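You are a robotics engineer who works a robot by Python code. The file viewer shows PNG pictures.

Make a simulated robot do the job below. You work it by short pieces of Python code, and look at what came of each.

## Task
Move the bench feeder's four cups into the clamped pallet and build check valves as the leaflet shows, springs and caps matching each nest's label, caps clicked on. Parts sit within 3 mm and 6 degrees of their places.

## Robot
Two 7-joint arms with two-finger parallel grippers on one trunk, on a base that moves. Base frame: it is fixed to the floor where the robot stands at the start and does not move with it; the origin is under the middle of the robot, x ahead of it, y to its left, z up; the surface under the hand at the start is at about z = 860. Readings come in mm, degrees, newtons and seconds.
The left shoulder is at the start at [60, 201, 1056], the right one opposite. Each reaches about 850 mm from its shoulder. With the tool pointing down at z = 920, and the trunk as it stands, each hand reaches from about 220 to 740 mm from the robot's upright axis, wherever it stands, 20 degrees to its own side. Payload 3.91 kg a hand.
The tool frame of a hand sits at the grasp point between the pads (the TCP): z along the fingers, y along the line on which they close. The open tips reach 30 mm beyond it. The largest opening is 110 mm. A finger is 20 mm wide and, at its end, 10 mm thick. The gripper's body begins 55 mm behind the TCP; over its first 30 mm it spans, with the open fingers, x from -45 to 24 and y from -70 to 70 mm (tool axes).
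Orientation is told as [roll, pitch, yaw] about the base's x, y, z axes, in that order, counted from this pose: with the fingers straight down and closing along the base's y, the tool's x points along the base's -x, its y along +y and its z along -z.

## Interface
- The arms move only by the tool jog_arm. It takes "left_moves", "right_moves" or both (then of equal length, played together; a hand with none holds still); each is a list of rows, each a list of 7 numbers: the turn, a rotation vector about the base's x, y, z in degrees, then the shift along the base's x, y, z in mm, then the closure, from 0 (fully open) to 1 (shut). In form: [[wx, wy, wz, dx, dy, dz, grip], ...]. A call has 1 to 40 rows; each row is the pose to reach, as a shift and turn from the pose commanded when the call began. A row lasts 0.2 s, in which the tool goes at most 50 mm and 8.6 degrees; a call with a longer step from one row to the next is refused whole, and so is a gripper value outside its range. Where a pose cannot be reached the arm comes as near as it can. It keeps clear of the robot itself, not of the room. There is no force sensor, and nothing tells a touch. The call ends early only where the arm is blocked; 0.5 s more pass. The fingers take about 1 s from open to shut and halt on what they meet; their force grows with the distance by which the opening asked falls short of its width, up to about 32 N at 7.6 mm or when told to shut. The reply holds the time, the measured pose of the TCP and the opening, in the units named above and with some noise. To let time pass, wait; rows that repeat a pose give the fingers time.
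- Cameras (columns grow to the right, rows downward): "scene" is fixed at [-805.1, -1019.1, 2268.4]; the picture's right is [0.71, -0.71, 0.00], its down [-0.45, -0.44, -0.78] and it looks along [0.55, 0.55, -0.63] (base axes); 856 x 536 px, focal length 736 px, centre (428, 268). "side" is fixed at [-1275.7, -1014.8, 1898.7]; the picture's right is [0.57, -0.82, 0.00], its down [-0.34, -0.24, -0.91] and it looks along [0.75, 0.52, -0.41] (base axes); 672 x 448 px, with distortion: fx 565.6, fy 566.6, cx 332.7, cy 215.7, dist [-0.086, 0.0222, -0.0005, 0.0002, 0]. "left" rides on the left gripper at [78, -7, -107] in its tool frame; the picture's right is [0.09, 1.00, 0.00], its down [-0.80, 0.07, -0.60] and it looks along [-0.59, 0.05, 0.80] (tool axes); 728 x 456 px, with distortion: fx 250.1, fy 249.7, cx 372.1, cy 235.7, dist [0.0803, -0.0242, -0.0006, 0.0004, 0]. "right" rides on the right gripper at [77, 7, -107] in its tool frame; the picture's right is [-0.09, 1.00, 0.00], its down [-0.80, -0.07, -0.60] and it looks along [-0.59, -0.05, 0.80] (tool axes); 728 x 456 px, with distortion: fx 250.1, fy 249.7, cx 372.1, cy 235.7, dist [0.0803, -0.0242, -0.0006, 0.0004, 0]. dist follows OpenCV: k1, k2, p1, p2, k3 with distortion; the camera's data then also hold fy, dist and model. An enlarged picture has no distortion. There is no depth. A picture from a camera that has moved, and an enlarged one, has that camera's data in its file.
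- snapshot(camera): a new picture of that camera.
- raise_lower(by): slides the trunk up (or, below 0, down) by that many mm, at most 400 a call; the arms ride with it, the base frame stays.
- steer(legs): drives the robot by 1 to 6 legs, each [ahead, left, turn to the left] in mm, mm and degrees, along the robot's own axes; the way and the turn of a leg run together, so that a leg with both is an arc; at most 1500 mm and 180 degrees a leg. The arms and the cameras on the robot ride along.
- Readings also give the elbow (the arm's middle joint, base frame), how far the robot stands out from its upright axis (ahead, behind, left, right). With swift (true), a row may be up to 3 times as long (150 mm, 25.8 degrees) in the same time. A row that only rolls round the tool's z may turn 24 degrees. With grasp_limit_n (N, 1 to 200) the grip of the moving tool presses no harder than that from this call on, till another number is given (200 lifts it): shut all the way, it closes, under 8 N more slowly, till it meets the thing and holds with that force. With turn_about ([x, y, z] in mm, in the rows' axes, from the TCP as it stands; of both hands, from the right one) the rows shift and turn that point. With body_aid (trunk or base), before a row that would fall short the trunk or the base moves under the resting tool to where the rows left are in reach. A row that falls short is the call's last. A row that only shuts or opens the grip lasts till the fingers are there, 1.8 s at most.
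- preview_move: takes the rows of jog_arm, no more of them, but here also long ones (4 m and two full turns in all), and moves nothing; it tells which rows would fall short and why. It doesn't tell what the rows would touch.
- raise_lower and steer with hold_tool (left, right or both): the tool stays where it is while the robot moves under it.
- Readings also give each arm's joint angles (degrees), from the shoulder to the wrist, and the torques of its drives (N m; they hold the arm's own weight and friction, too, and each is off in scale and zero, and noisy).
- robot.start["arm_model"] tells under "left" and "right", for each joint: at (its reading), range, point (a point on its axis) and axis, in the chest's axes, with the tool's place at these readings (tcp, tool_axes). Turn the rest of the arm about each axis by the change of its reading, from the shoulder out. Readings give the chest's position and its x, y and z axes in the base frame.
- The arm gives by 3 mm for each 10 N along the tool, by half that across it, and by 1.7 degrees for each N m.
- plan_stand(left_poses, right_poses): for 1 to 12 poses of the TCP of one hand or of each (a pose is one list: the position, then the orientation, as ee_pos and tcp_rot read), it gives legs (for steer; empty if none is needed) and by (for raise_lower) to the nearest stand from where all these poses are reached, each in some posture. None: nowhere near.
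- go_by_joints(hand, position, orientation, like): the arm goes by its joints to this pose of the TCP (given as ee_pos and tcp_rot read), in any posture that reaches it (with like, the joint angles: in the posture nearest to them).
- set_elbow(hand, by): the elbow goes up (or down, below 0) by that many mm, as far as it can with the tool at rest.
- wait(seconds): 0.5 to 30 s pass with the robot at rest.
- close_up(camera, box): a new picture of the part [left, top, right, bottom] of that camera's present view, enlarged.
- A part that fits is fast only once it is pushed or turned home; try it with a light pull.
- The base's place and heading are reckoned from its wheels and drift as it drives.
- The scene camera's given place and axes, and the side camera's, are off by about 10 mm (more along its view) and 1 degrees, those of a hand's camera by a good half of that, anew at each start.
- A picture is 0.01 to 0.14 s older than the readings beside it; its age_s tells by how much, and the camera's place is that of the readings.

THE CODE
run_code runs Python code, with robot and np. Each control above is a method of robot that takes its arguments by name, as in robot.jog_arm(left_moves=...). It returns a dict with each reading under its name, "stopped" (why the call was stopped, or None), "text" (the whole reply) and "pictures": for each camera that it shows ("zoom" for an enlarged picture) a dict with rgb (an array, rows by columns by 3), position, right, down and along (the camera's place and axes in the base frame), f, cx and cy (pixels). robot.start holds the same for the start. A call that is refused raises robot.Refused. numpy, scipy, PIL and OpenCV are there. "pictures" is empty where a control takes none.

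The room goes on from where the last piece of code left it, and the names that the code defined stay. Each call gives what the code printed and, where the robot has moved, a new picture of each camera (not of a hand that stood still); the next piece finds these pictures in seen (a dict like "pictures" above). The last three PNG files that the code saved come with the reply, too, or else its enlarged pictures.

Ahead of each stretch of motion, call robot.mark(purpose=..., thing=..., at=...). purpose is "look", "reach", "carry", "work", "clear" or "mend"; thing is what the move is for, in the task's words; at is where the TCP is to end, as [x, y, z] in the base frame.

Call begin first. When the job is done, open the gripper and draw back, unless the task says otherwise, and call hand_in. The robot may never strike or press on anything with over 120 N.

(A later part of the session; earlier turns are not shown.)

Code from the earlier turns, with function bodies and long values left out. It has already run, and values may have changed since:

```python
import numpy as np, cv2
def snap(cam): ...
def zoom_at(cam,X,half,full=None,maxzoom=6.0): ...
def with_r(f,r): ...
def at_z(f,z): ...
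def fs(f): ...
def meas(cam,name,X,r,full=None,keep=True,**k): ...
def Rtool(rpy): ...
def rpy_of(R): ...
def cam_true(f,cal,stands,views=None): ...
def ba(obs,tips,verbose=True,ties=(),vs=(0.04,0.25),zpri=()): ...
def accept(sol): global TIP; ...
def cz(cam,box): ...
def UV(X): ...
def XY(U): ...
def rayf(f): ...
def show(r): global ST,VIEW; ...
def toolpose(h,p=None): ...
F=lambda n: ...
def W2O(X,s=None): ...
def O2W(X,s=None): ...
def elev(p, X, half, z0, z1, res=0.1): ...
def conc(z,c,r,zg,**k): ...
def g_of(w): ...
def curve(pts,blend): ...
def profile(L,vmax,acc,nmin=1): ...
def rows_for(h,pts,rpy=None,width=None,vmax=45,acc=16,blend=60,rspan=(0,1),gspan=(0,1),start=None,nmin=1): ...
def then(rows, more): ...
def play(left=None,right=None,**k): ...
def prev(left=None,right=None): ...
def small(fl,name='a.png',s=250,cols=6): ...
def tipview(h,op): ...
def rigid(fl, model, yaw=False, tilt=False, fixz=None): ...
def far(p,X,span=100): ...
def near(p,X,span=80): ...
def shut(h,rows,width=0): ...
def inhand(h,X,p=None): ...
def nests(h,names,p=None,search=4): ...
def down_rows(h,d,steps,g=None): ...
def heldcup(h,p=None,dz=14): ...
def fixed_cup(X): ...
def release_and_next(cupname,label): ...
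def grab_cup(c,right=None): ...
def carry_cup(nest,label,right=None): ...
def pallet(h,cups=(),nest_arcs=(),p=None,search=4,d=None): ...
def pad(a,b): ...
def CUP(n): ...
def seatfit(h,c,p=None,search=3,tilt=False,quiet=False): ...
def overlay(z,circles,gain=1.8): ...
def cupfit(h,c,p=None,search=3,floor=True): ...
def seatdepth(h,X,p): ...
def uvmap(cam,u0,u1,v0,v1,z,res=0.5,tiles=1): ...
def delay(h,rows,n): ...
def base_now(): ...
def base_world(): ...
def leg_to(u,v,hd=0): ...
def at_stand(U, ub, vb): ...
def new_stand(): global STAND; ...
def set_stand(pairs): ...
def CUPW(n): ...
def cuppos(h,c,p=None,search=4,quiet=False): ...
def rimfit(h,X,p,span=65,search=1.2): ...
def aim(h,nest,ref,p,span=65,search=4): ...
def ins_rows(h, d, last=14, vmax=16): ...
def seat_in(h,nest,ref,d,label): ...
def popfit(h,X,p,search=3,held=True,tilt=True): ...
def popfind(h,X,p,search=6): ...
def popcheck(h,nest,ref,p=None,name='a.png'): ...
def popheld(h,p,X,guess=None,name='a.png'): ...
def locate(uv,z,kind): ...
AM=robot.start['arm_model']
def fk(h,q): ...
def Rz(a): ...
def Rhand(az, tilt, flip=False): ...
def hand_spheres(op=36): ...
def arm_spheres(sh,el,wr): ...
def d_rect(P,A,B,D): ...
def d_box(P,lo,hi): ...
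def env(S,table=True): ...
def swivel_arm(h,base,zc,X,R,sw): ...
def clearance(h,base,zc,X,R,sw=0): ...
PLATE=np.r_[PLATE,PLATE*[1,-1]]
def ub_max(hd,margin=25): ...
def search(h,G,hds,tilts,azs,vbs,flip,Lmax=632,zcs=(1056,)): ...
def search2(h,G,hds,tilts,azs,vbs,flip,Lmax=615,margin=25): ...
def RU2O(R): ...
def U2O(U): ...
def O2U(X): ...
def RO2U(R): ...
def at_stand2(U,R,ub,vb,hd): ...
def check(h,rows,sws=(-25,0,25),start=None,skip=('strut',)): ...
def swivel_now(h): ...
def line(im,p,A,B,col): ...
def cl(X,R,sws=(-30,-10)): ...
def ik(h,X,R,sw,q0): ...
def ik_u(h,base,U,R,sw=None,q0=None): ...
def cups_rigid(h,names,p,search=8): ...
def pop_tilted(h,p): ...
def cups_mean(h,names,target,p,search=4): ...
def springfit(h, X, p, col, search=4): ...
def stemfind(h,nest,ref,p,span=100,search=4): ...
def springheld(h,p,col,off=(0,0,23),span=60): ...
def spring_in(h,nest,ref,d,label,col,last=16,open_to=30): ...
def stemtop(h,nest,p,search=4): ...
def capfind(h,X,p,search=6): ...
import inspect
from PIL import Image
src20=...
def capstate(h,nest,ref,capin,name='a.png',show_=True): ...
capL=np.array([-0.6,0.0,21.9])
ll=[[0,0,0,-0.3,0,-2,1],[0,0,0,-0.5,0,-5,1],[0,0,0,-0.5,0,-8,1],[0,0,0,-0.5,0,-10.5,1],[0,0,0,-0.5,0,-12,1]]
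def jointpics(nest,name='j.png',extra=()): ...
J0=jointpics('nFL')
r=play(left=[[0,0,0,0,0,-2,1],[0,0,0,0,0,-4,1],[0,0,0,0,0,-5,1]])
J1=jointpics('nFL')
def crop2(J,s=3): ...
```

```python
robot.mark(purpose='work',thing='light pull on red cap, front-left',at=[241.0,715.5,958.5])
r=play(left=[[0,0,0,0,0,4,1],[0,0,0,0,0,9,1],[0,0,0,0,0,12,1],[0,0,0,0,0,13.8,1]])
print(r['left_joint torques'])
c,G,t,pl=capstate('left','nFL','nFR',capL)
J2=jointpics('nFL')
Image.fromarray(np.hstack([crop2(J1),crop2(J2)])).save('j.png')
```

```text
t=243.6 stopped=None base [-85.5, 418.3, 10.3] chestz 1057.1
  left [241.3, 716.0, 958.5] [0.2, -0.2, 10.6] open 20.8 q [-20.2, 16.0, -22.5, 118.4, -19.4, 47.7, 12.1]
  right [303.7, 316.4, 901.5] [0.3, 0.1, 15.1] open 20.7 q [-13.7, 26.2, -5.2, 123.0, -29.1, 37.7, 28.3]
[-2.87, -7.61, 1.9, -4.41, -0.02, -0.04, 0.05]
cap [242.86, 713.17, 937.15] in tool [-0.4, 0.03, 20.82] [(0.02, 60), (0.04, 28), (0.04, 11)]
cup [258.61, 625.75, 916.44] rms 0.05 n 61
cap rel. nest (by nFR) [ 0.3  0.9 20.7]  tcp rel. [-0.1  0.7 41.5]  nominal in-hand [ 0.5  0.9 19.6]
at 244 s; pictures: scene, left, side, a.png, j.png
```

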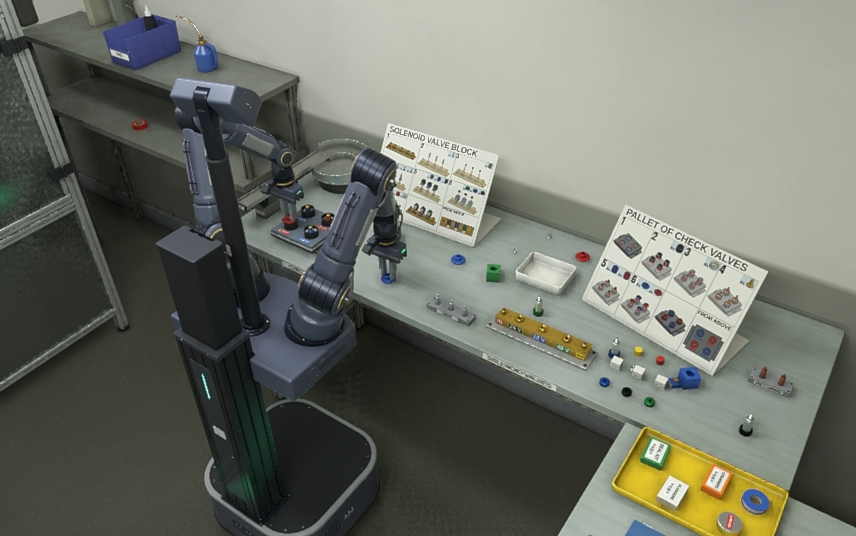

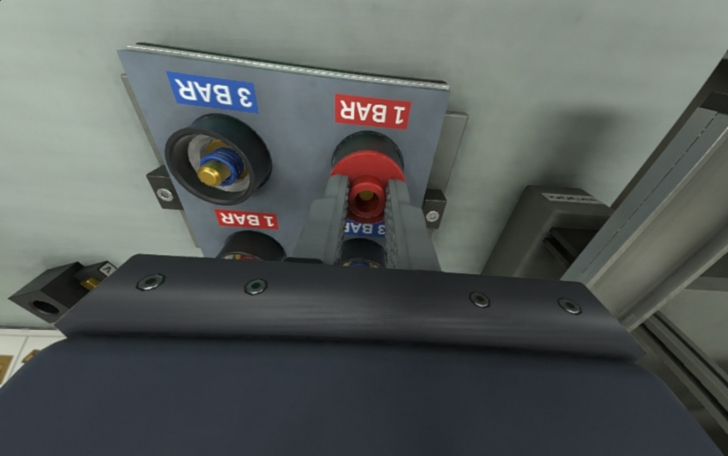

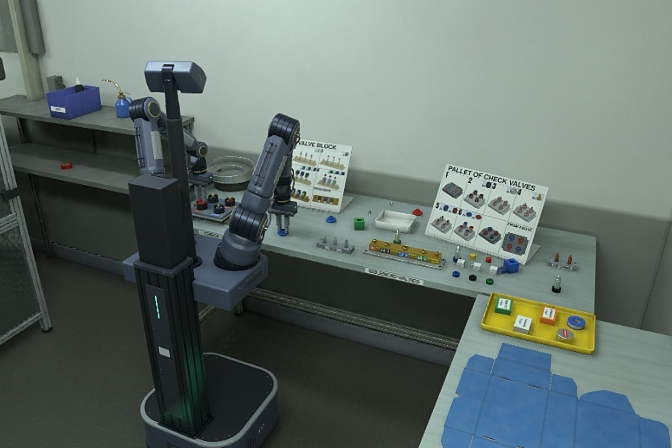

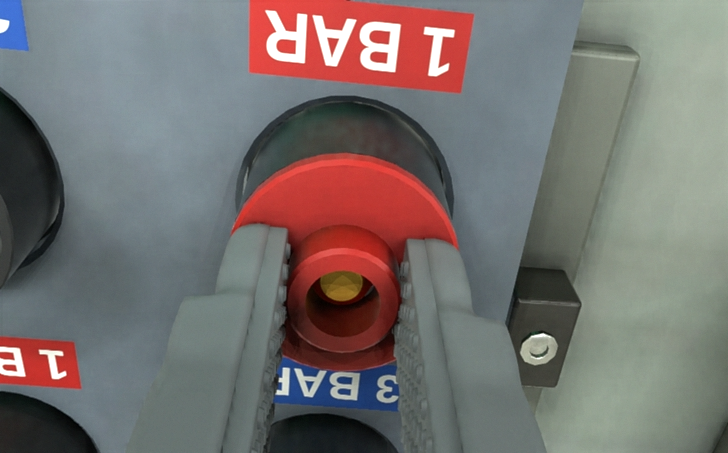

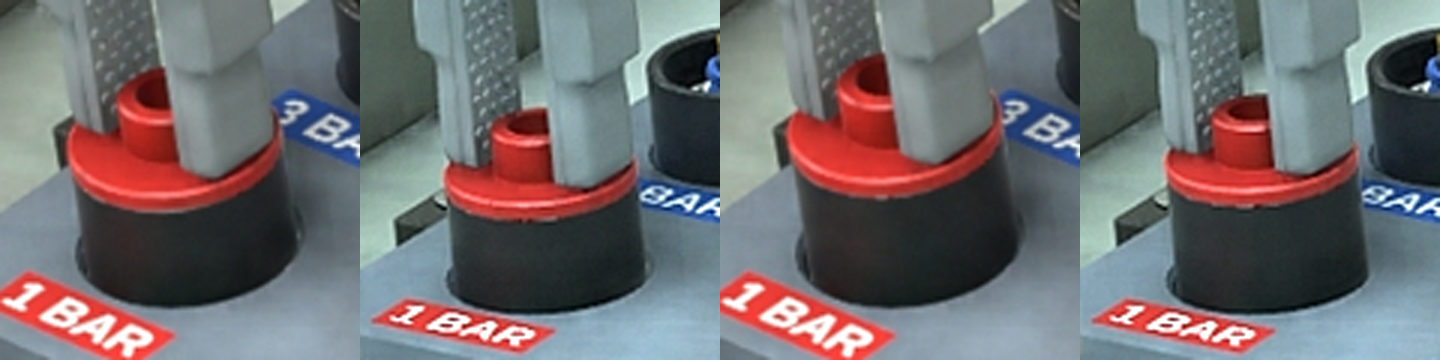

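```python
tl,Rl=toolpose('left'); tr,Rr=toolpose('right')
print(O2U(tl),O2U(tr))
PKL=U2O(np.array([400,790,1030.]))
ll=rows_for('left',[tl+[0,0,45],PKL],vmax=40,acc=14,blend=30,start=(tl+[0,0,-5],Rl)) if False else None
ll=rows_for('left',[tl+[0,0,50],PKL],vmax=40,acc=14,blend=30,width=44,gspan=(0,0.01))
print(np.round(ll,2))
capR=np.array([0.9,-0.1,22.7])
H=CUP('nFR')+[0,0,9.2+20.4+22.7+13]
rr=rows_for('right',[tr+[0,0,88],H+[5,-25,10],H],vmax=40,acc=12,blend=45)
print(np.round(rr,1))
check('right',rr); prev(right=rr)
```

```text
[365.6 656.4 958. ] [353.9 255.6 902.5]
[[  0.    0.    0.    0.    0.   10.1   0.6]
 [  0.    0.    0.    0.1   1.9  33.6   0.6]
 [  0.    0.    0.    2.1  29.8  54.8   0.6]
 [  0.    0.    0.    4.9  67.8  60.9   0.6]
 [  0.    0.    0.    7.5 104.3  66.7   0.6]
 [  0.    0.    0.    9.2 127.6  70.4   0.6]
 [  0.    0.    0.    9.9 137.6  72.    0.6]]
[[  0.    0.    0.    0.    0.    8.6   1. ]
 [  0.    0.    0.    0.    0.   28.7   1. ]
 [  0.    0.    0.   -0.3   2.   60.    1. ]
 [  0.    0.    0.   -3.8  27.2  85.9   1. ]
 [  0.    0.    0.   -8.9  64.8  88.3   1. ]
 [  0.    0.    0.  -14.2 102.7  88.4   1. ]
 [  0.    0.    0.  -19.4 140.5  88.6   1. ]
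 [  0.    0.    0.  -24.6 178.4  88.7   1. ]
 [  0.    0.    0.  -29.8 216.2  88.9   1. ]
 [  0.    0.    0.  -35.1 254.   88.9   1. ]
 [  0.    0.    0.  -39.7 285.1  86.7   1. ]
 [  0.    0.    0.  -43.1 304.4  82.3   1. ]
 [  0.    0.    0.  -44.6 312.2  79.2   1. ]]
right clearances {'table': (55, 0, -25)} max reach 488 rows 13
preview: every row is in reach
at 244 s; pictures: scene, side
```

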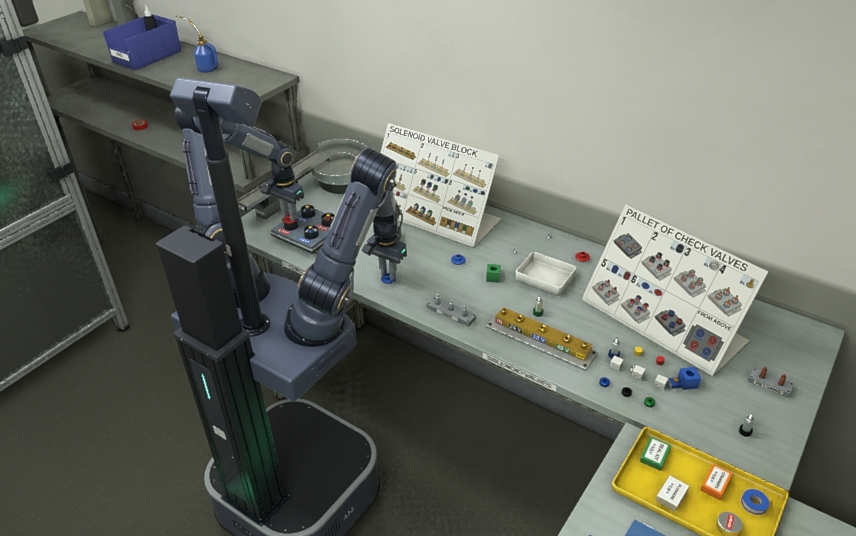

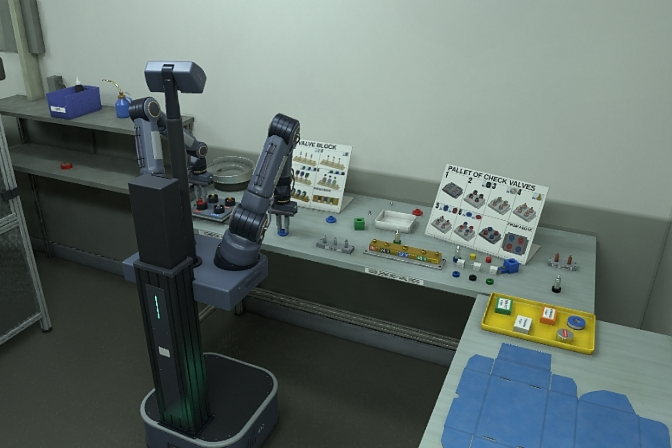

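```python
g=g_of(40)
robot.mark(purpose='work',thing='seat front-left valve in its nest',at=[241.0,715.5,954.5])
r=play(left=[[0,0,0,0,0,-3,1],[0,0,0,0,0,-5,1],[0,0,0,0,0,-5,g]])
tl,Rl=toolpose('left'); tr,Rr=toolpose('right')
ll=rows_for('left',[tl+[0,0,55],PKL],vmax=40,acc=14,blend=30)
rr=rows_for('right',[tr+[0,0,88],H+[5,-25,10],H],vmax=40,acc=12,blend=45)
ll,rr=pad(ll,rr)
robot.mark(purpose='carry',thing='blue cap to front-right nest (left hand draws back)',at=[float(x) for x in CUP('nFR')+[0,0,38.8]])
r=play(left=ll,right=rr)
pr=snap('right'); tr,Rr=toolpose('right',pr)
c2,f2=capfind('right',tr+Rr@capR,pr,search=3)
cFL,f3=capfind('right',CUP('nFL')+[0,0,16.3],pr,search=3)
G=cFL-[0,0,16.3]+CUP('nFR')-CUP('nFL'); print('by FL cap',G)
X,f4=rimfit('right',G,pr,65,2.0); print(X)
small(f2+f3+(f4 if isinstance(f4,list) else [f4]),'a.png',cols=7,s=210)
z=zoom_at('right',CUP('nFR')+[0,0,10],40,pr); Image.fromarray(overlay(z,[(X+[0,0,.9],22.9,(255,255,0))],1.5)).save('b.png')
```

```text
t=244.9 stopped=None base [-85.5, 418.3, 10.3] chestz 1057.3
  left [241.5, 715.3, 955.4] [0.2, -0.2, 10.6] open 39.5 q [-19.9, 16.5, -22.5, 118.7, -19.4, 46.7, 12.0]
  right [303.6, 316.5, 901.5] [0.3, 0.1, 15.1] open 20.7 q [-13.7, 26.2, -5.2, 123.1, -29.1, 37.7, 28.3]
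t=248.7 stopped=None base [-85.5, 418.3, 10.3] chestz 1057.2
  left [251.0, 849.5, 1030.1] [0.1, -0.2, 10.6] open 39.6 q [-8.0, 12.5, -27.0, 98.7, -15.0, 64.2, -11.9]
  right [258.3, 627.4, 979.7] [0.2, -0.2, 15.1] open 20.7 q [-45.7, 50.3, 6.2, 83.2, -19.6, 63.6, 56.8]
cap [256.93, 627.67, 958.41] in tool [0.98, -0.1, 22.66] [(0.02, 52), (0.04, 26), (0.08, 16)]
cap [241.65, 714.91, 934.36] in tool [-6.86, 88.04, 47.03] [(0.02, 72), (0.03, 40), (0.05, 44)]
by FL cap [257.7 628.4 918. ]
rim C=[260.03, 630.24, 918.94] r=22.88 rms=0.18 n=18
[260.  630.2 918. ]
at 249 s; pictures: scene, right, left, side, a.png, b.png
```

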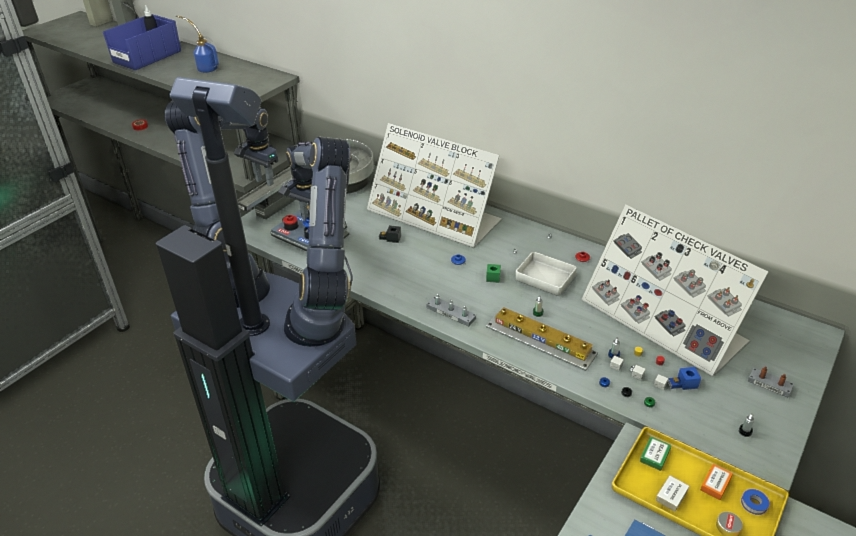

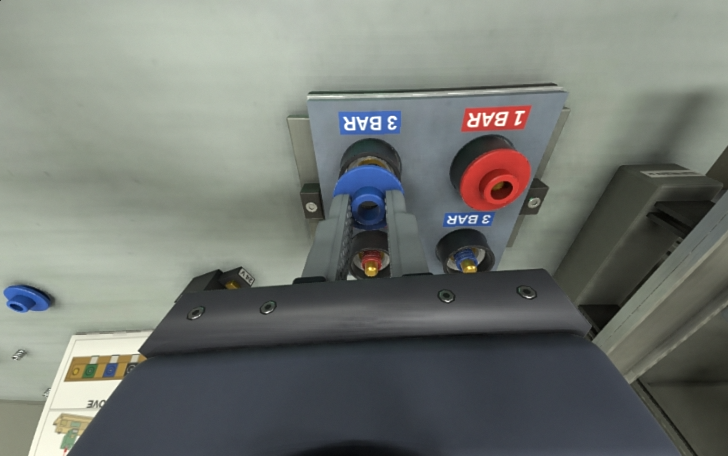

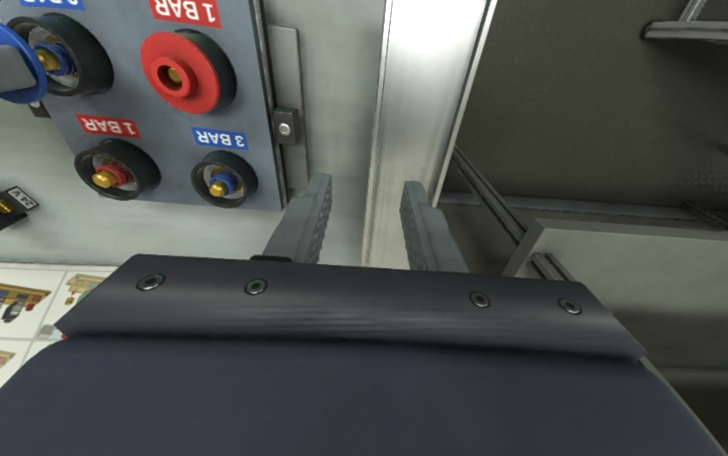

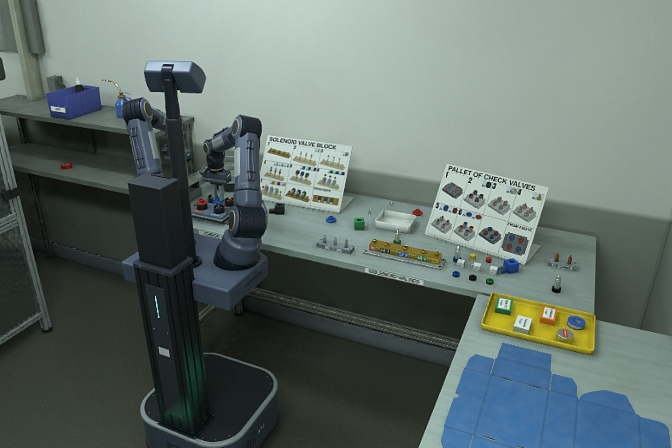

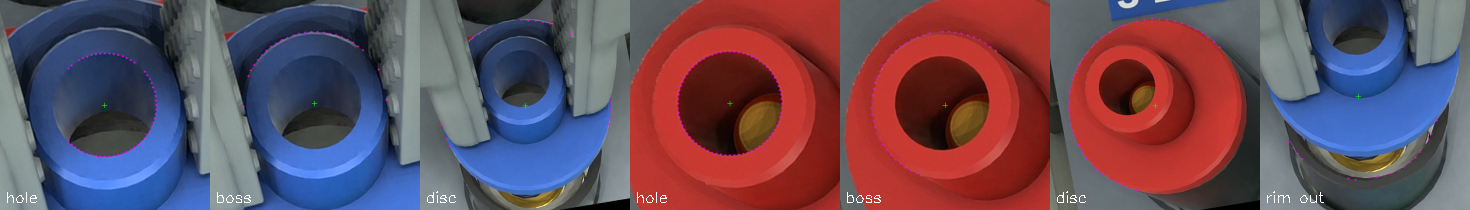

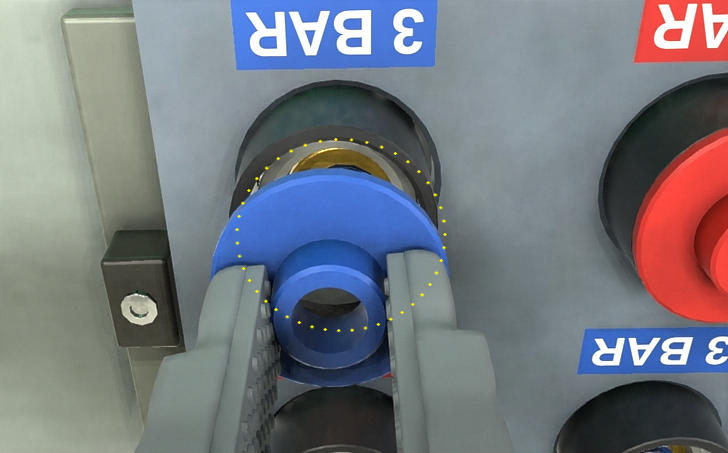

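```python
X,f4=rimfit('right',G+[-0.5,-0.5,0],pr,65,1.2); print(X,'cap-cup',c2-X)
Xb,fb=cuppos('right',CUP('nBL'),pr,3); print('by BL',Xb+CUP('nFR')-CUP('nBL'))
pl=snap('left')
Xl,fll=cuppos('left',CUP('nFR'),pl,3)
st=stemtop('left',Xl,pl) if False else None
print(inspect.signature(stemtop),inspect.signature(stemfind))
f4l=f4 if isinstance(f4,list) else [f4]
small(f4l+fb+fll,'a.png',s=330)
z=zoom_at('right',CUP('nFR')+[0,0,10],40,pr); Image.fromarray(overlay(z,[(X+[0,0,.9],22.9,(255,255,0))],1.5)).save('b.png')
```

```text
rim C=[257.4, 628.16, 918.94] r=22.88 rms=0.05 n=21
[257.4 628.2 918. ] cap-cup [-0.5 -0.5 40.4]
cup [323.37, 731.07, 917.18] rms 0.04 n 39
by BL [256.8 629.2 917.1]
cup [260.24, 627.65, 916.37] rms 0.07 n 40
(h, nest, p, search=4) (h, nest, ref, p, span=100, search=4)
at 249 s; pictures: a.png, b.png
```

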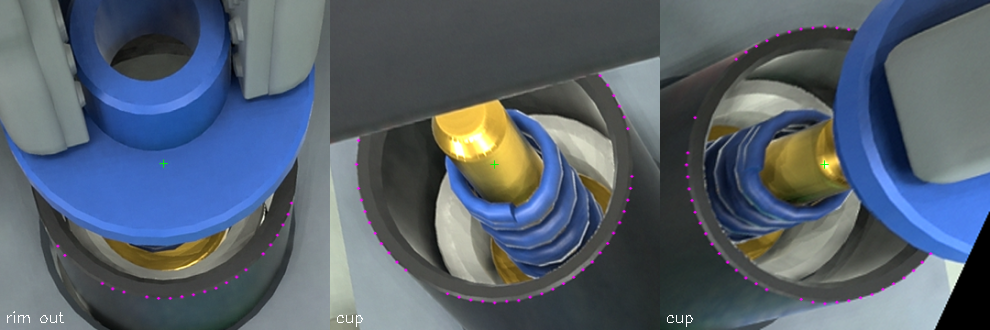

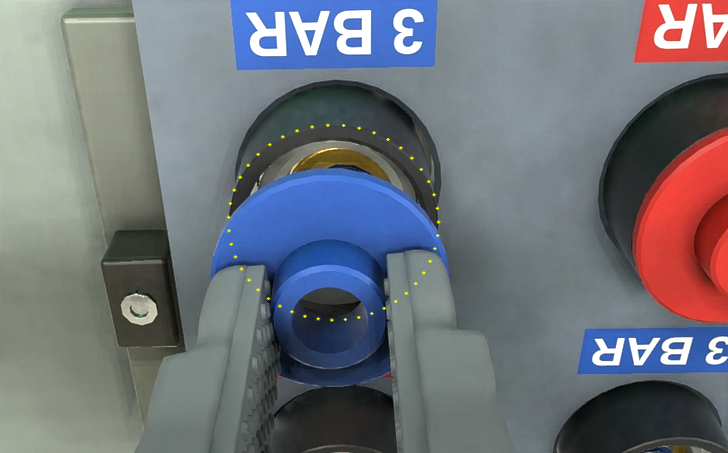

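```python
rr=[[0,0,0,0.3,0.8,-3,1],[0,0,0,0.3,1.7,-7.5,1],[0,0,0,0.25,1.8,-11.5,1],[0,0,0,0.25,1.8,-14.5,1],[0,0,0,0.4,1.0,-16.5,1],[0,0,0,0.5,0.6,-17.8,1]]
r=play(right=rr)
print(r['right_joint torques'])
def capstate2(h,nest,refcap,capin,name='a.png',rim=False):
    p=snap(h); t,R=toolpose(h,p)
    c,f=capfind(h,t+R@capin,p,search=2)
    cn,fn=capfind(h,CUP(refcap)+[0,0,16.3],p,search=3)
    G=cn-[0,0,16.3]+CUP(nest)-CUP(refcap)
    print('cap rel. nest (by %s cap)'%refcap,np.round(c-G,2),' tcp rel.',np.round(t-G,2),' nominal in-hand', np.round(t+R@capin-G,2))
    circ=[]
    if rim:
        X,f4=rimfit(h,G+rim,p,50,1.0); print('cap-cup',np.round(t+R@capin-X,2)); circ=[(X+[0,0,.9],22.9,(255,255,0))]
    z=zoom_at(h,G,36,p); Image.fromarray(overlay(z,circ,1.6)).save(name)
    return c,G,t,p
c,G,t,pr=capstate2('right','nFR','nFL',capR,rim=[-0.3,-0.2,0])
pl=snap('left'); z=zoom_at('left',CUP('nFR')+[0,0,3],36,pl); Image.fromarray(overlay(z,[],1.8)).save('b.png')
```

```text
t=250.2 stopped=None base [-85.5, 418.3, 10.3] chestz 1057.2
  left [251.0, 849.5, 1030.0] [0.1, -0.2, 10.6] open 39.6 q [-8.0, 12.5, -27.0, 98.7, -15.0, 64.2, -11.9]
  right [258.6, 627.8, 963.4] [0.2, -0.1, 15.1] open 20.7 q [-45.5, 52.0, 5.8, 84.0, -20.0, 61.1, 57.0]
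[-3.41, -16.18, 1.38, -5.5, 0.0, -0.09, -0.09]
cap [260.47, 628.88, 941.67] in tool [1.3, -0.07, 22.07] [(0.02, 57), (0.03, 28), (0.08, 17)]
cap [244.62, 715.23, 934.49] in tool [-5.64, 87.44, 29.3] [(0.02, 72), (0.04, 39), (0.06, 44)]
cap rel. nest (by nFL cap) [-0.2  0.2 23.5]  tcp rel. [ 1.   0.5 45.6]  nominal in-hand [ 0.2  0.2 22.9]
rim C=[260.91, 628.47, 919.07] r=22.88 rms=0.05 n=16
cap-cup [-0.1  0.5 22.9]
at 250 s; pictures: scene, right, side, a.png, b.png
```

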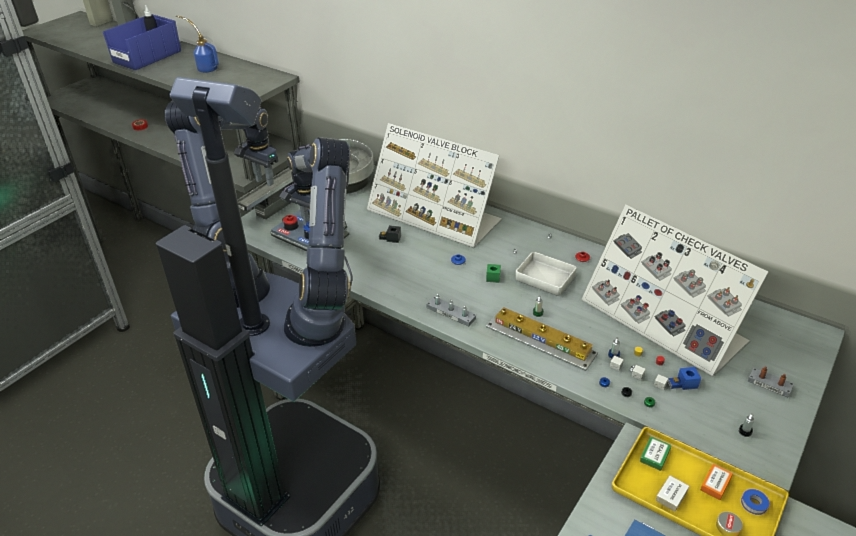

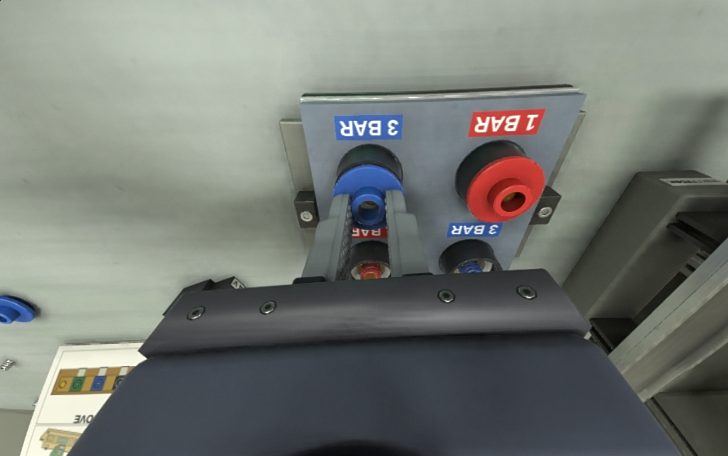

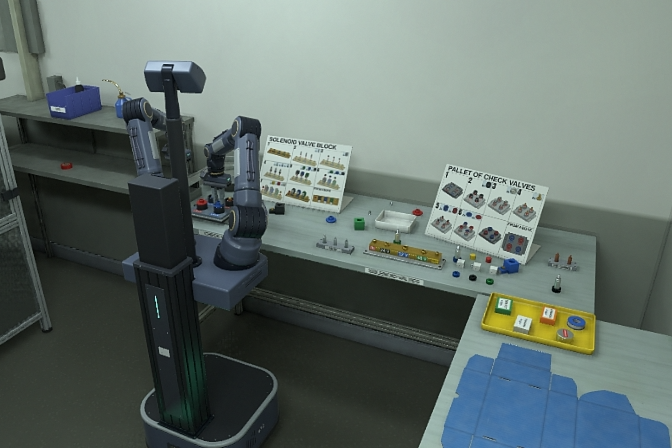

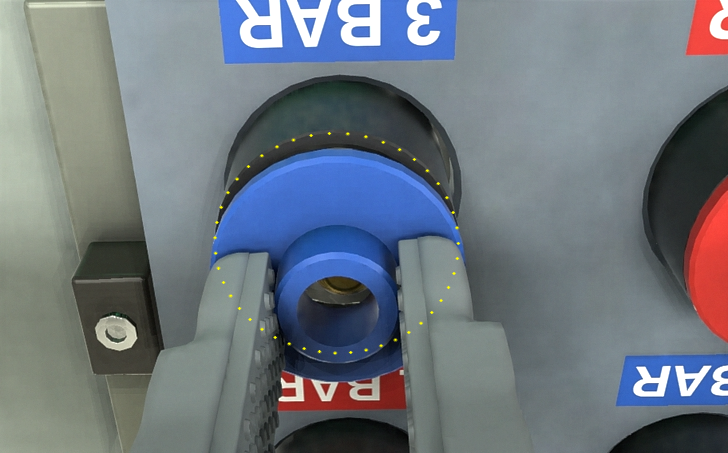

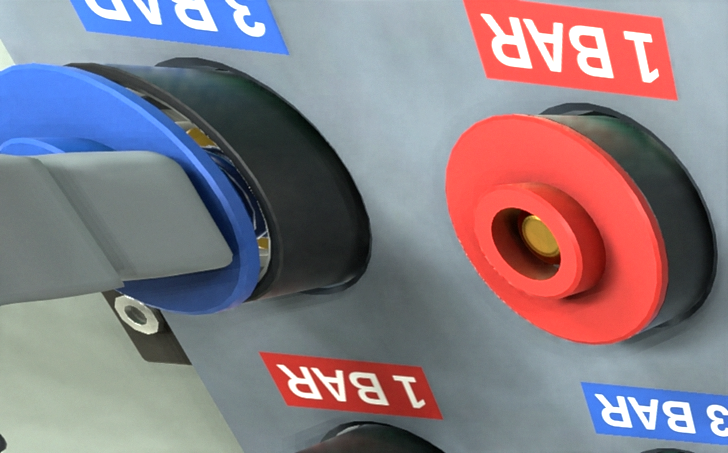

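```python
robot.mark(purpose='work',thing='press blue cap home on front-right cup',at=[258.6,627.5,956.0])
rr=[[0,0,0,0,-0.4,-2,1],[0,0,0,0,-0.5,-5,1],[0,0,0,0,-0.5,-8.5,1],[0,0,0,0,-0.5,-12,1],[0,0,0,0,-0.5,-15.5,1],[0,0,0,0,-0.5,-17.5,1]]
r=play(right=rr)
print(r['right_joint torques'])
c,G,t,pr=capstate2('right','nFR','nFL',capR)
pl=snap('left'); z=zoom_at('left',CUP('nFR')+[0,0,3],36,pl); K1=overlay(z,[],1.8); Image.fromarray(K1).save('b.png')
```

```text
t=251.7 stopped=None base [-85.5, 418.3, 10.3] chestz 1058.1
  left [251.3, 847.3, 1030.9] [0.2, -0.2, 10.6] open 39.6 q [-7.8, 12.7, -27.0, 98.6, -14.9, 64.0, -12.0]
  right [257.9, 627.2, 956.0] [0.3, -0.2, 15.1] open 20.7 q [-45.3, 52.7, 5.6, 84.2, -20.1, 60.1, 57.1]
[-2.15, -4.16, -0.49, -1.31, -0.08, -1.13, -0.03]
cap [258.2, 628.1, 933.87] in tool [1.15, -0.07, 22.26] [(0.03, 56), (0.02, 28), (0.05, 16)]
cap [242.3, 714.68, 933.84] in tool [-6.09, 87.66, 22.77] [(0.02, 72), (0.03, 41), (0.06, 42)]
cap rel. nest (by nFL cap) [-0.1 -0.1 16.4]  tcp rel. [ 0.9  0.2 38.6]  nominal in-hand [ 0.1 -0.  15.9]
at 252 s; pictures: scene, right, side, a.png, b.png
```

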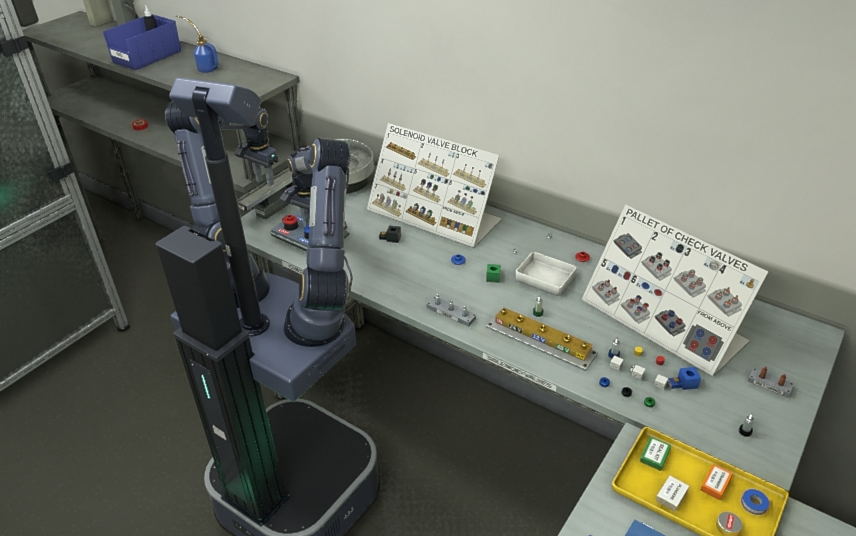

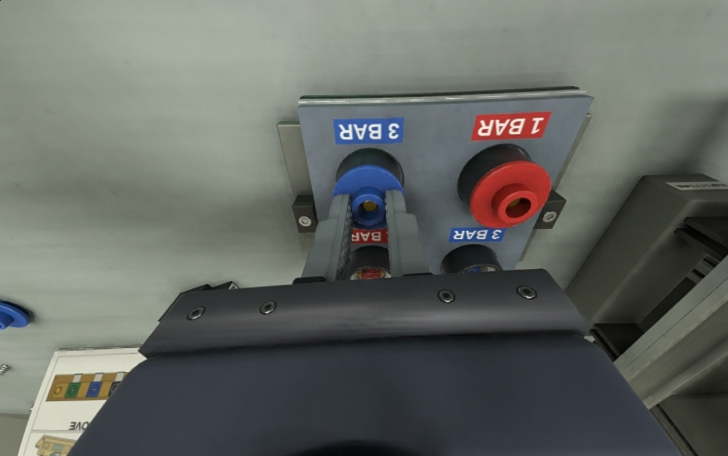

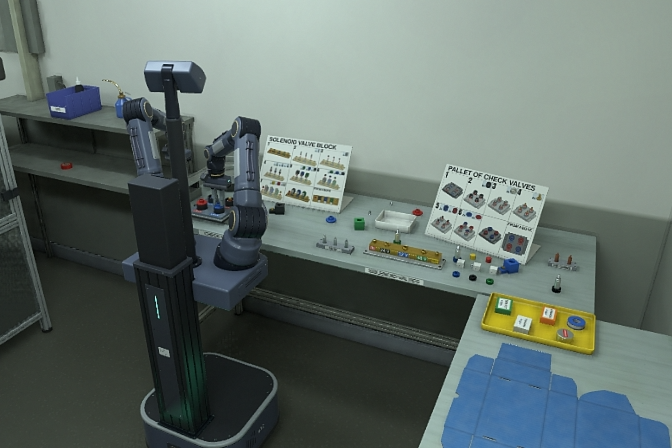

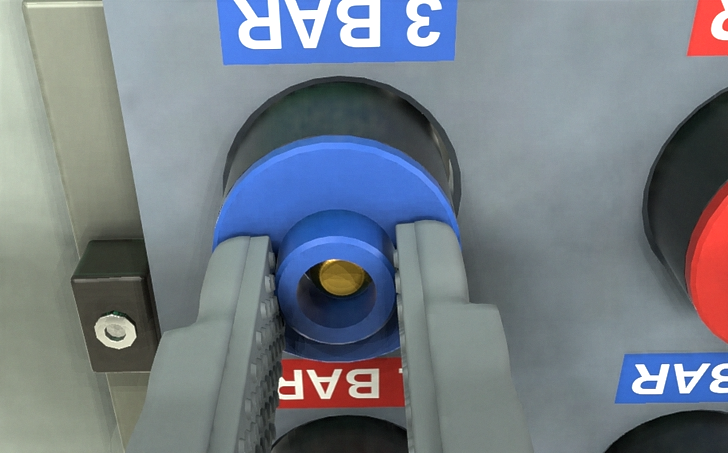

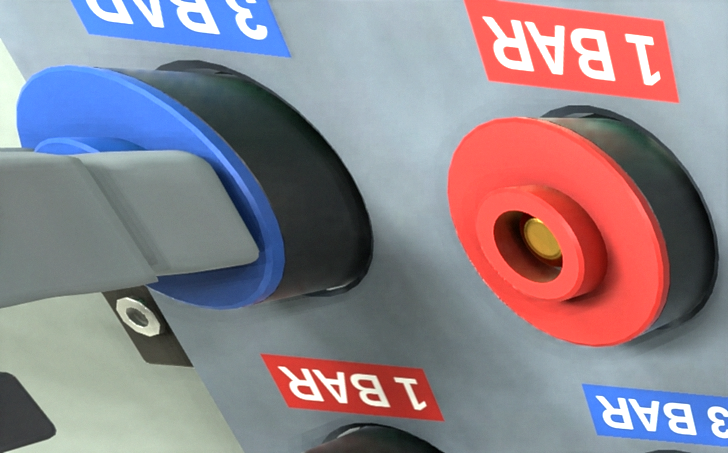

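```python
robot.mark(purpose='work',thing='light pull on blue cap, front-right',at=[258.0,627.3,959.5])
r=play(right=[[0,0,0,0,0,4,1],[0,0,0,0,0,9,1],[0,0,0,0,0,12.2,1],[0,0,0,0,0,14,1]])
print(r['right_joint torques'])
c,G,t,pr=capstate2('right','nFR','nFL',capR)
pl=snap('left'); z=zoom_at('left',CUP('nFR')+[0,0,3],36,pl); K2=overlay(z,[],1.8); Image.fromarray(np.hstack([K1[:,:420],K2[:,:420]])).save('b.png')
```

```text
t=253.0 stopped=None base [-85.5, 418.4, 10.3] chestz 1056.7
  left [252.1, 850.2, 1029.8] [0.1, -0.2, 10.6] open 39.6 q [-7.9, 12.5, -27.0, 98.7, -15.0, 64.2, -12.0]
  right [258.5, 628.9, 958.7] [0.3, -0.1, 15.1] open 20.7 q [-45.4, 52.1, 5.6, 84.4, -19.9, 60.5, 57.0]
[-3.54, -16.48, 1.18, -6.17, -0.12, 0.08, -0.05]
cap [259.06, 627.06, 936.87] in tool [1.13, -0.06, 22.27] [(0.03, 61), (0.02, 28), (0.1, 18)]
cap [243.18, 713.7, 933.53] in tool [-6.04, 87.71, 26.03] [(0.02, 72), (0.04, 41), (0.04, 37)]
cap rel. nest (by nFL cap) [-0.2 -0.1 19.7]  tcp rel. [ 0.9  0.1 41.9]  nominal in-hand [ 0.1 -0.1 19.2]
at 253 s; pictures: scene, right, side, a.png, b.png
```

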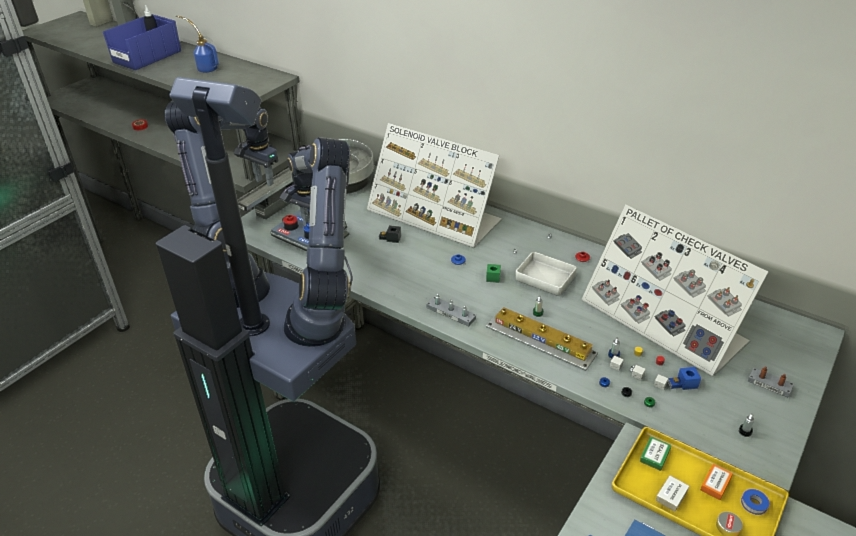

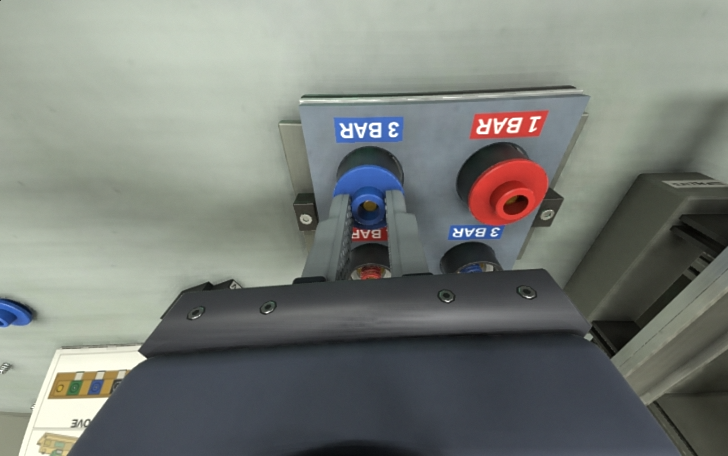

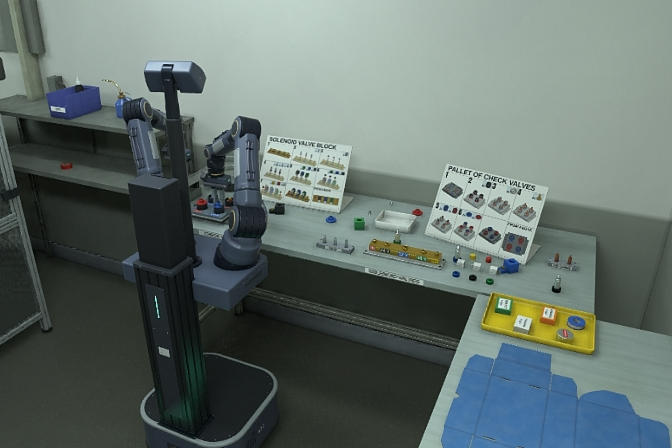

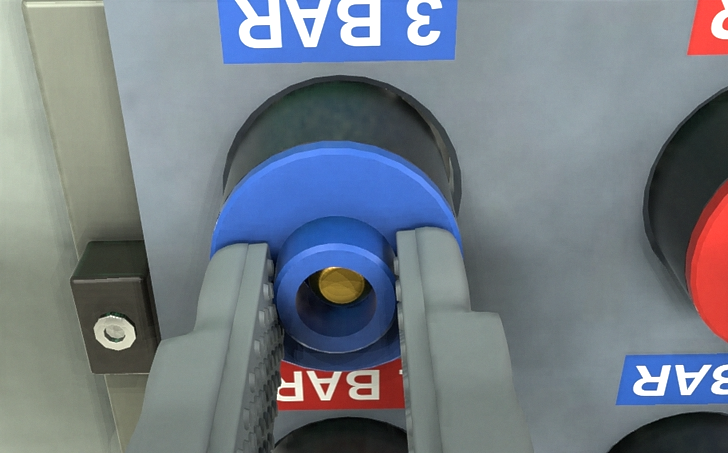

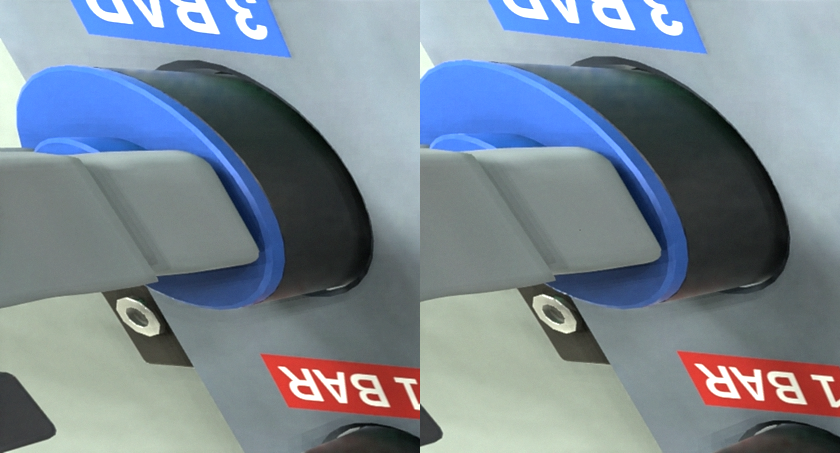

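```python
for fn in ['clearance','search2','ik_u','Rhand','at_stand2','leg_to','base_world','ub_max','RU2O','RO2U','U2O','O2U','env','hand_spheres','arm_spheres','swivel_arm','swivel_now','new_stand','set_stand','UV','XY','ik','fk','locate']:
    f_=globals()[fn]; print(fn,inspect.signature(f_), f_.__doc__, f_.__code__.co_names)
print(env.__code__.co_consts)
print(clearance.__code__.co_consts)
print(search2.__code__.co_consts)
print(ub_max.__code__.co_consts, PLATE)
print('rc2',F('rc2'),UV(F('rc2')),'bc2',F('bc2'),UV(F('bc2')))
print(base_world())
```

```text
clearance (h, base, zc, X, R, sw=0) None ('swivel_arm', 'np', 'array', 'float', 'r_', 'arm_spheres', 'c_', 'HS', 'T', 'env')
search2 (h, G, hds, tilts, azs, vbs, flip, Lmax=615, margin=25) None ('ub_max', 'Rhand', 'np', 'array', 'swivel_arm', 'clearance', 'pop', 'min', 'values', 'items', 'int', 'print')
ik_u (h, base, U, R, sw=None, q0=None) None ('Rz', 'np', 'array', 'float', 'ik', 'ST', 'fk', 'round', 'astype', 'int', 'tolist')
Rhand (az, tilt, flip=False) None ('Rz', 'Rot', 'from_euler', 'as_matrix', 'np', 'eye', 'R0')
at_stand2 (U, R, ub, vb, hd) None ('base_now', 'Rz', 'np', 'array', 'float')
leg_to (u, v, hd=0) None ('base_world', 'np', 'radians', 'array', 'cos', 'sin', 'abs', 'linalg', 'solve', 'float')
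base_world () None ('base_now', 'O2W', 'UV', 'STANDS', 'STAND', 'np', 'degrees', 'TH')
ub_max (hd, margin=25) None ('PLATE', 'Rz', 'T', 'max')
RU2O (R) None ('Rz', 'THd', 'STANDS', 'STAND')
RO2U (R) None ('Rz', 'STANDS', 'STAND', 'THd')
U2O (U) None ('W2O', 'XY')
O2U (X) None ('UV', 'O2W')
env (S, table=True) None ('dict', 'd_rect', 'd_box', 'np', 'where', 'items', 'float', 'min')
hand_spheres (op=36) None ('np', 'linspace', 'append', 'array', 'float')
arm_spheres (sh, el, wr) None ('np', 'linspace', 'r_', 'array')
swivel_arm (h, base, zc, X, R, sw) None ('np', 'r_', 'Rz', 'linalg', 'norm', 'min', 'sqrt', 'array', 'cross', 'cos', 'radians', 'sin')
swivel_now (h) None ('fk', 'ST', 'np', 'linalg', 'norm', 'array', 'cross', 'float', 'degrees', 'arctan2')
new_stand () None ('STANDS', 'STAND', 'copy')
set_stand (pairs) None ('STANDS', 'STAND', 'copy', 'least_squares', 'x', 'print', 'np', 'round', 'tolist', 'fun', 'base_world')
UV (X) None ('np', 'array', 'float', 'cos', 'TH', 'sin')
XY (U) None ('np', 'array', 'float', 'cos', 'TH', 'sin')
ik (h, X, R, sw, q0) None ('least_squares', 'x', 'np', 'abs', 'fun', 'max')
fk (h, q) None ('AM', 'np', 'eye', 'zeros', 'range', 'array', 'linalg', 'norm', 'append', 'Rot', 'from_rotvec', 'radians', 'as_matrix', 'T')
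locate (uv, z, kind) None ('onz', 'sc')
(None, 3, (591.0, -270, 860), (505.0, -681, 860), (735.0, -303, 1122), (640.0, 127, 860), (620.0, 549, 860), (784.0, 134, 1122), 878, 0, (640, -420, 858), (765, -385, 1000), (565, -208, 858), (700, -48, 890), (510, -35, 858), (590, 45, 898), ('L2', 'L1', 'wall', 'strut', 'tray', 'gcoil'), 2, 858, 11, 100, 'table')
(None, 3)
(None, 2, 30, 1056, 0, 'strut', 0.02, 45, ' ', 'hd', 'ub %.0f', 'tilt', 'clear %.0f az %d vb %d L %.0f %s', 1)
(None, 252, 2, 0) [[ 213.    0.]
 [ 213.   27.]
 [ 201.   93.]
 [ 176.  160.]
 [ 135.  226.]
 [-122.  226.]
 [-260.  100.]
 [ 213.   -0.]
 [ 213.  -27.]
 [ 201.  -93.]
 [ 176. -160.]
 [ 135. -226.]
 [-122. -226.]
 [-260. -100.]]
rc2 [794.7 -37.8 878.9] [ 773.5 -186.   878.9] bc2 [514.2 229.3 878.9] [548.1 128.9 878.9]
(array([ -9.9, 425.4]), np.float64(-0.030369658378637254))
at 253 s; pictures: none, as the robot has not moved
```

```python
print(swivel_arm('right',(-35,-28,25),1056,np.array([773,-186,901.]),Rhand(0,15),0))
print(clearance('right',(-35,-28,25),1056,np.array([773,-186,901.]),Rhand(0,15),0))
print(np.round(Rhand(0,15),2)); print(np.round(Rhand(20,0),2))
print([ (hd,round(ub_max(hd))) for hd in range(0,91,10)])
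print(swivel_now('left'),swivel_now('right'))
print(ik_u('right',(-35,-28,25),np.array([773,-186,901.]),Rhand(0,15)))
print(AM['right'] if isinstance(AM,dict) else AM)
```

```text
(array([ 103.7, -185.6, 1056. ]), array([ 418.4, -185.8, 1179.2]), array([ 719.9, -186. , 1099. ]), np.float64(617.7635261244076))
({'L2': 61.8897728438657, 'L1': 245.29691026475228, 'wall': 76.46532375432969, 'strut': 127.0, 'tray': 60.66778002560467, 'gcoil': 160.330772856605, 'table': 44.488887394336075}, np.float64(617.7635261244076))
[[-1.   0.   0.3]
 [ 0.   1.   0. ]
 [-0.3  0.  -1. ]]
[[-0.9 -0.3  0. ]
 [-0.3  0.9  0. ]
 [ 0.   0.  -1. ]]
[(0, 14), (10, 13), (20, 6), (30, -5), (40, -22), (50, -33), (60, -36), (70, -32), (80, -19), (90, 1)]
14.743972129777918 -17.760691126739964
([23, 60, 2, 36, -23, 61, 7], np.float64(0.0), 'elbow', [419, -221, 1174], 'wrist', [720, -186, 1099])
{'at': [-42.19, 17.48, 11.19, 92.71, -15.16, 86.69, 56.43], 'range': [[-129.0, 129.0], [-84.0, 118.0], [-147.0, 147.0], [2.0, 152.0], [-164.0, 164.0], [-115.0, 115.0], [-172.0, 172.0]], 'point': [[59.2, -146.9, -151.0], [59.1, -202.2, 0.1], [81.6, -216.2, 98.0], [134.0, -249.0, 326.4], [189.1, -165.9, 320.7], [306.2, 10.7, 308.8], [306.2, 10.7, 238.8]], 'axis': [[0.0008, 0.3436, -0.9391], [-0.6718, 0.6958, 0.254], [0.2217, -0.1383, 0.9653], [-0.7963, 0.5457, 0.2611], [0.5518, 0.8321, -0.0565], [-0.8334, 0.5526, 0.0001], [0.0006, 0.0011, -1.0]], 'slides': [False, False, False, False, False, False, False], 'tcp': [306.3, 10.9, 103.7], 'tool_axes': [[-1.0, -0.0003, -0.0006], [-0.0003, 1.0, 0.0011], [0.0006, 0.0011, -1.0]]}
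at 253 s; pictures: none, as the robot has not moved
```

```python
RC=UV(F('rc2')); BC=UV(F('bc2'))
def ublim(hd): return min(0,230-185*np.cos(np.radians(hd))-230*abs(np.sin(np.radians(hd))))
def tcp_for(cap,R,tilt):
    # pad centre (27 along tool) on boss axis, lowest tip corner 10.3 below boss top
    zt=R[:,2]; drop=32.7*np.cos(np.radians(tilt))+10*np.sin(np.radians(tilt))
    X=cap.copy(); X[:2]-=27*zt[:2]; X[2]+=drop-10.3
    return X
out=[]
for hd in (15,20,25,30,35,40):
    ub=ublim(hd)
    for tilt in (8,10,12,15,18):
        best=None
        for vb in range(-120,121,20):
            for az in (-20,-10,0,10,20):
                R=Rhand(az,tilt); X=tcp_for(RC,R,tilt)
                cs=[clearance('right',(ub,vb,hd),1056,X,R,sw) for sw in (-20,0,20)]
                Lr=cs[0][1]; m=min(v for c,_ in cs for k,v in c.items() if k not in('table',))
                Rl_=Rhand(hd*0+0,0); cl,Ll=clearance('left',(ub,vb,hd),1056,BC+[0,0,22.5],Rl_,0)
                sc_=max(Lr,Ll)
                if m>35 and (best is None or sc_<best[0]): best=(sc_,vb,az,Lr,Ll,m)
        if best: print(hd,round(ub),tilt,np.round(best))
```

```text
15 -8 8 [642.   0.   0. 642. 560.  60.]
15 -8 10 [634.   0.   0. 634. 560.  59.]
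15 -8 12 [626.   0.   0. 626. 560.  57.]
15 -8 15 [614.   0.   0. 614. 560.  55.]
15 -8 18 [602.   0.   0. 602. 560.  53.]
20 -23 8 [641. -20.   0. 641. 589.  60.]
20 -23 10 [633. -20.   0. 633. 589.  59.]
20 -23 12 [625. -20.   0. 625. 589.  57.]
20 -23 15 [613. -20.   0. 613. 589.  55.]
20 -23 18 [601. -20.   0. 601. 589.  53.]
25 -35 8 [639. -20.   0. 639. 619.  60.]
25 -35 10 [631. -20.   0. 631. 619.  59.]
25 -35 12 [623. -20.   0. 623. 619.  57.]
25 -35 15 [617. -80. -10. 615. 617.  51.]
25 -35 18 [617. -80. -20. 609. 617.  46.]
30 -45 8 [645. -80. -20. 640. 645.  52.]
30 -45 10 [645. -80. -20. 633. 645.  51.]
30 -45 12 [645. -80. -20. 626. 645.  49.]
30 -45 15 [645. -80. -20. 615. 645.  48.]
30 -45 18 [645. -80. -20. 604. 645.  46.]
35 -53 8 [671. -60. -20. 635. 671.  52.]
35 -53 10 [671. -60. -20. 627. 671.  51.]
35 -53 12 [671. -60. -20. 620. 671.  49.]
35 -53 15 [671. -60. -20. 609. 671.  48.]
35 -53 18 [671. -60. -20. 598. 671.  46.]
40 -60 8 [694. -60. -20. 630. 694.  52.]
40 -60 10 [694. -60. -20. 622. 694.  51.]
40 -60 12 [694. -60. -20. 615. 694.  49.]
40 -60 15 [694. -60. -20. 604. 694.  48.]
40 -60 18 [694. -60. -20. 593. 694.  46.]
at 253 s; pictures: none, as the robot has not moved
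```

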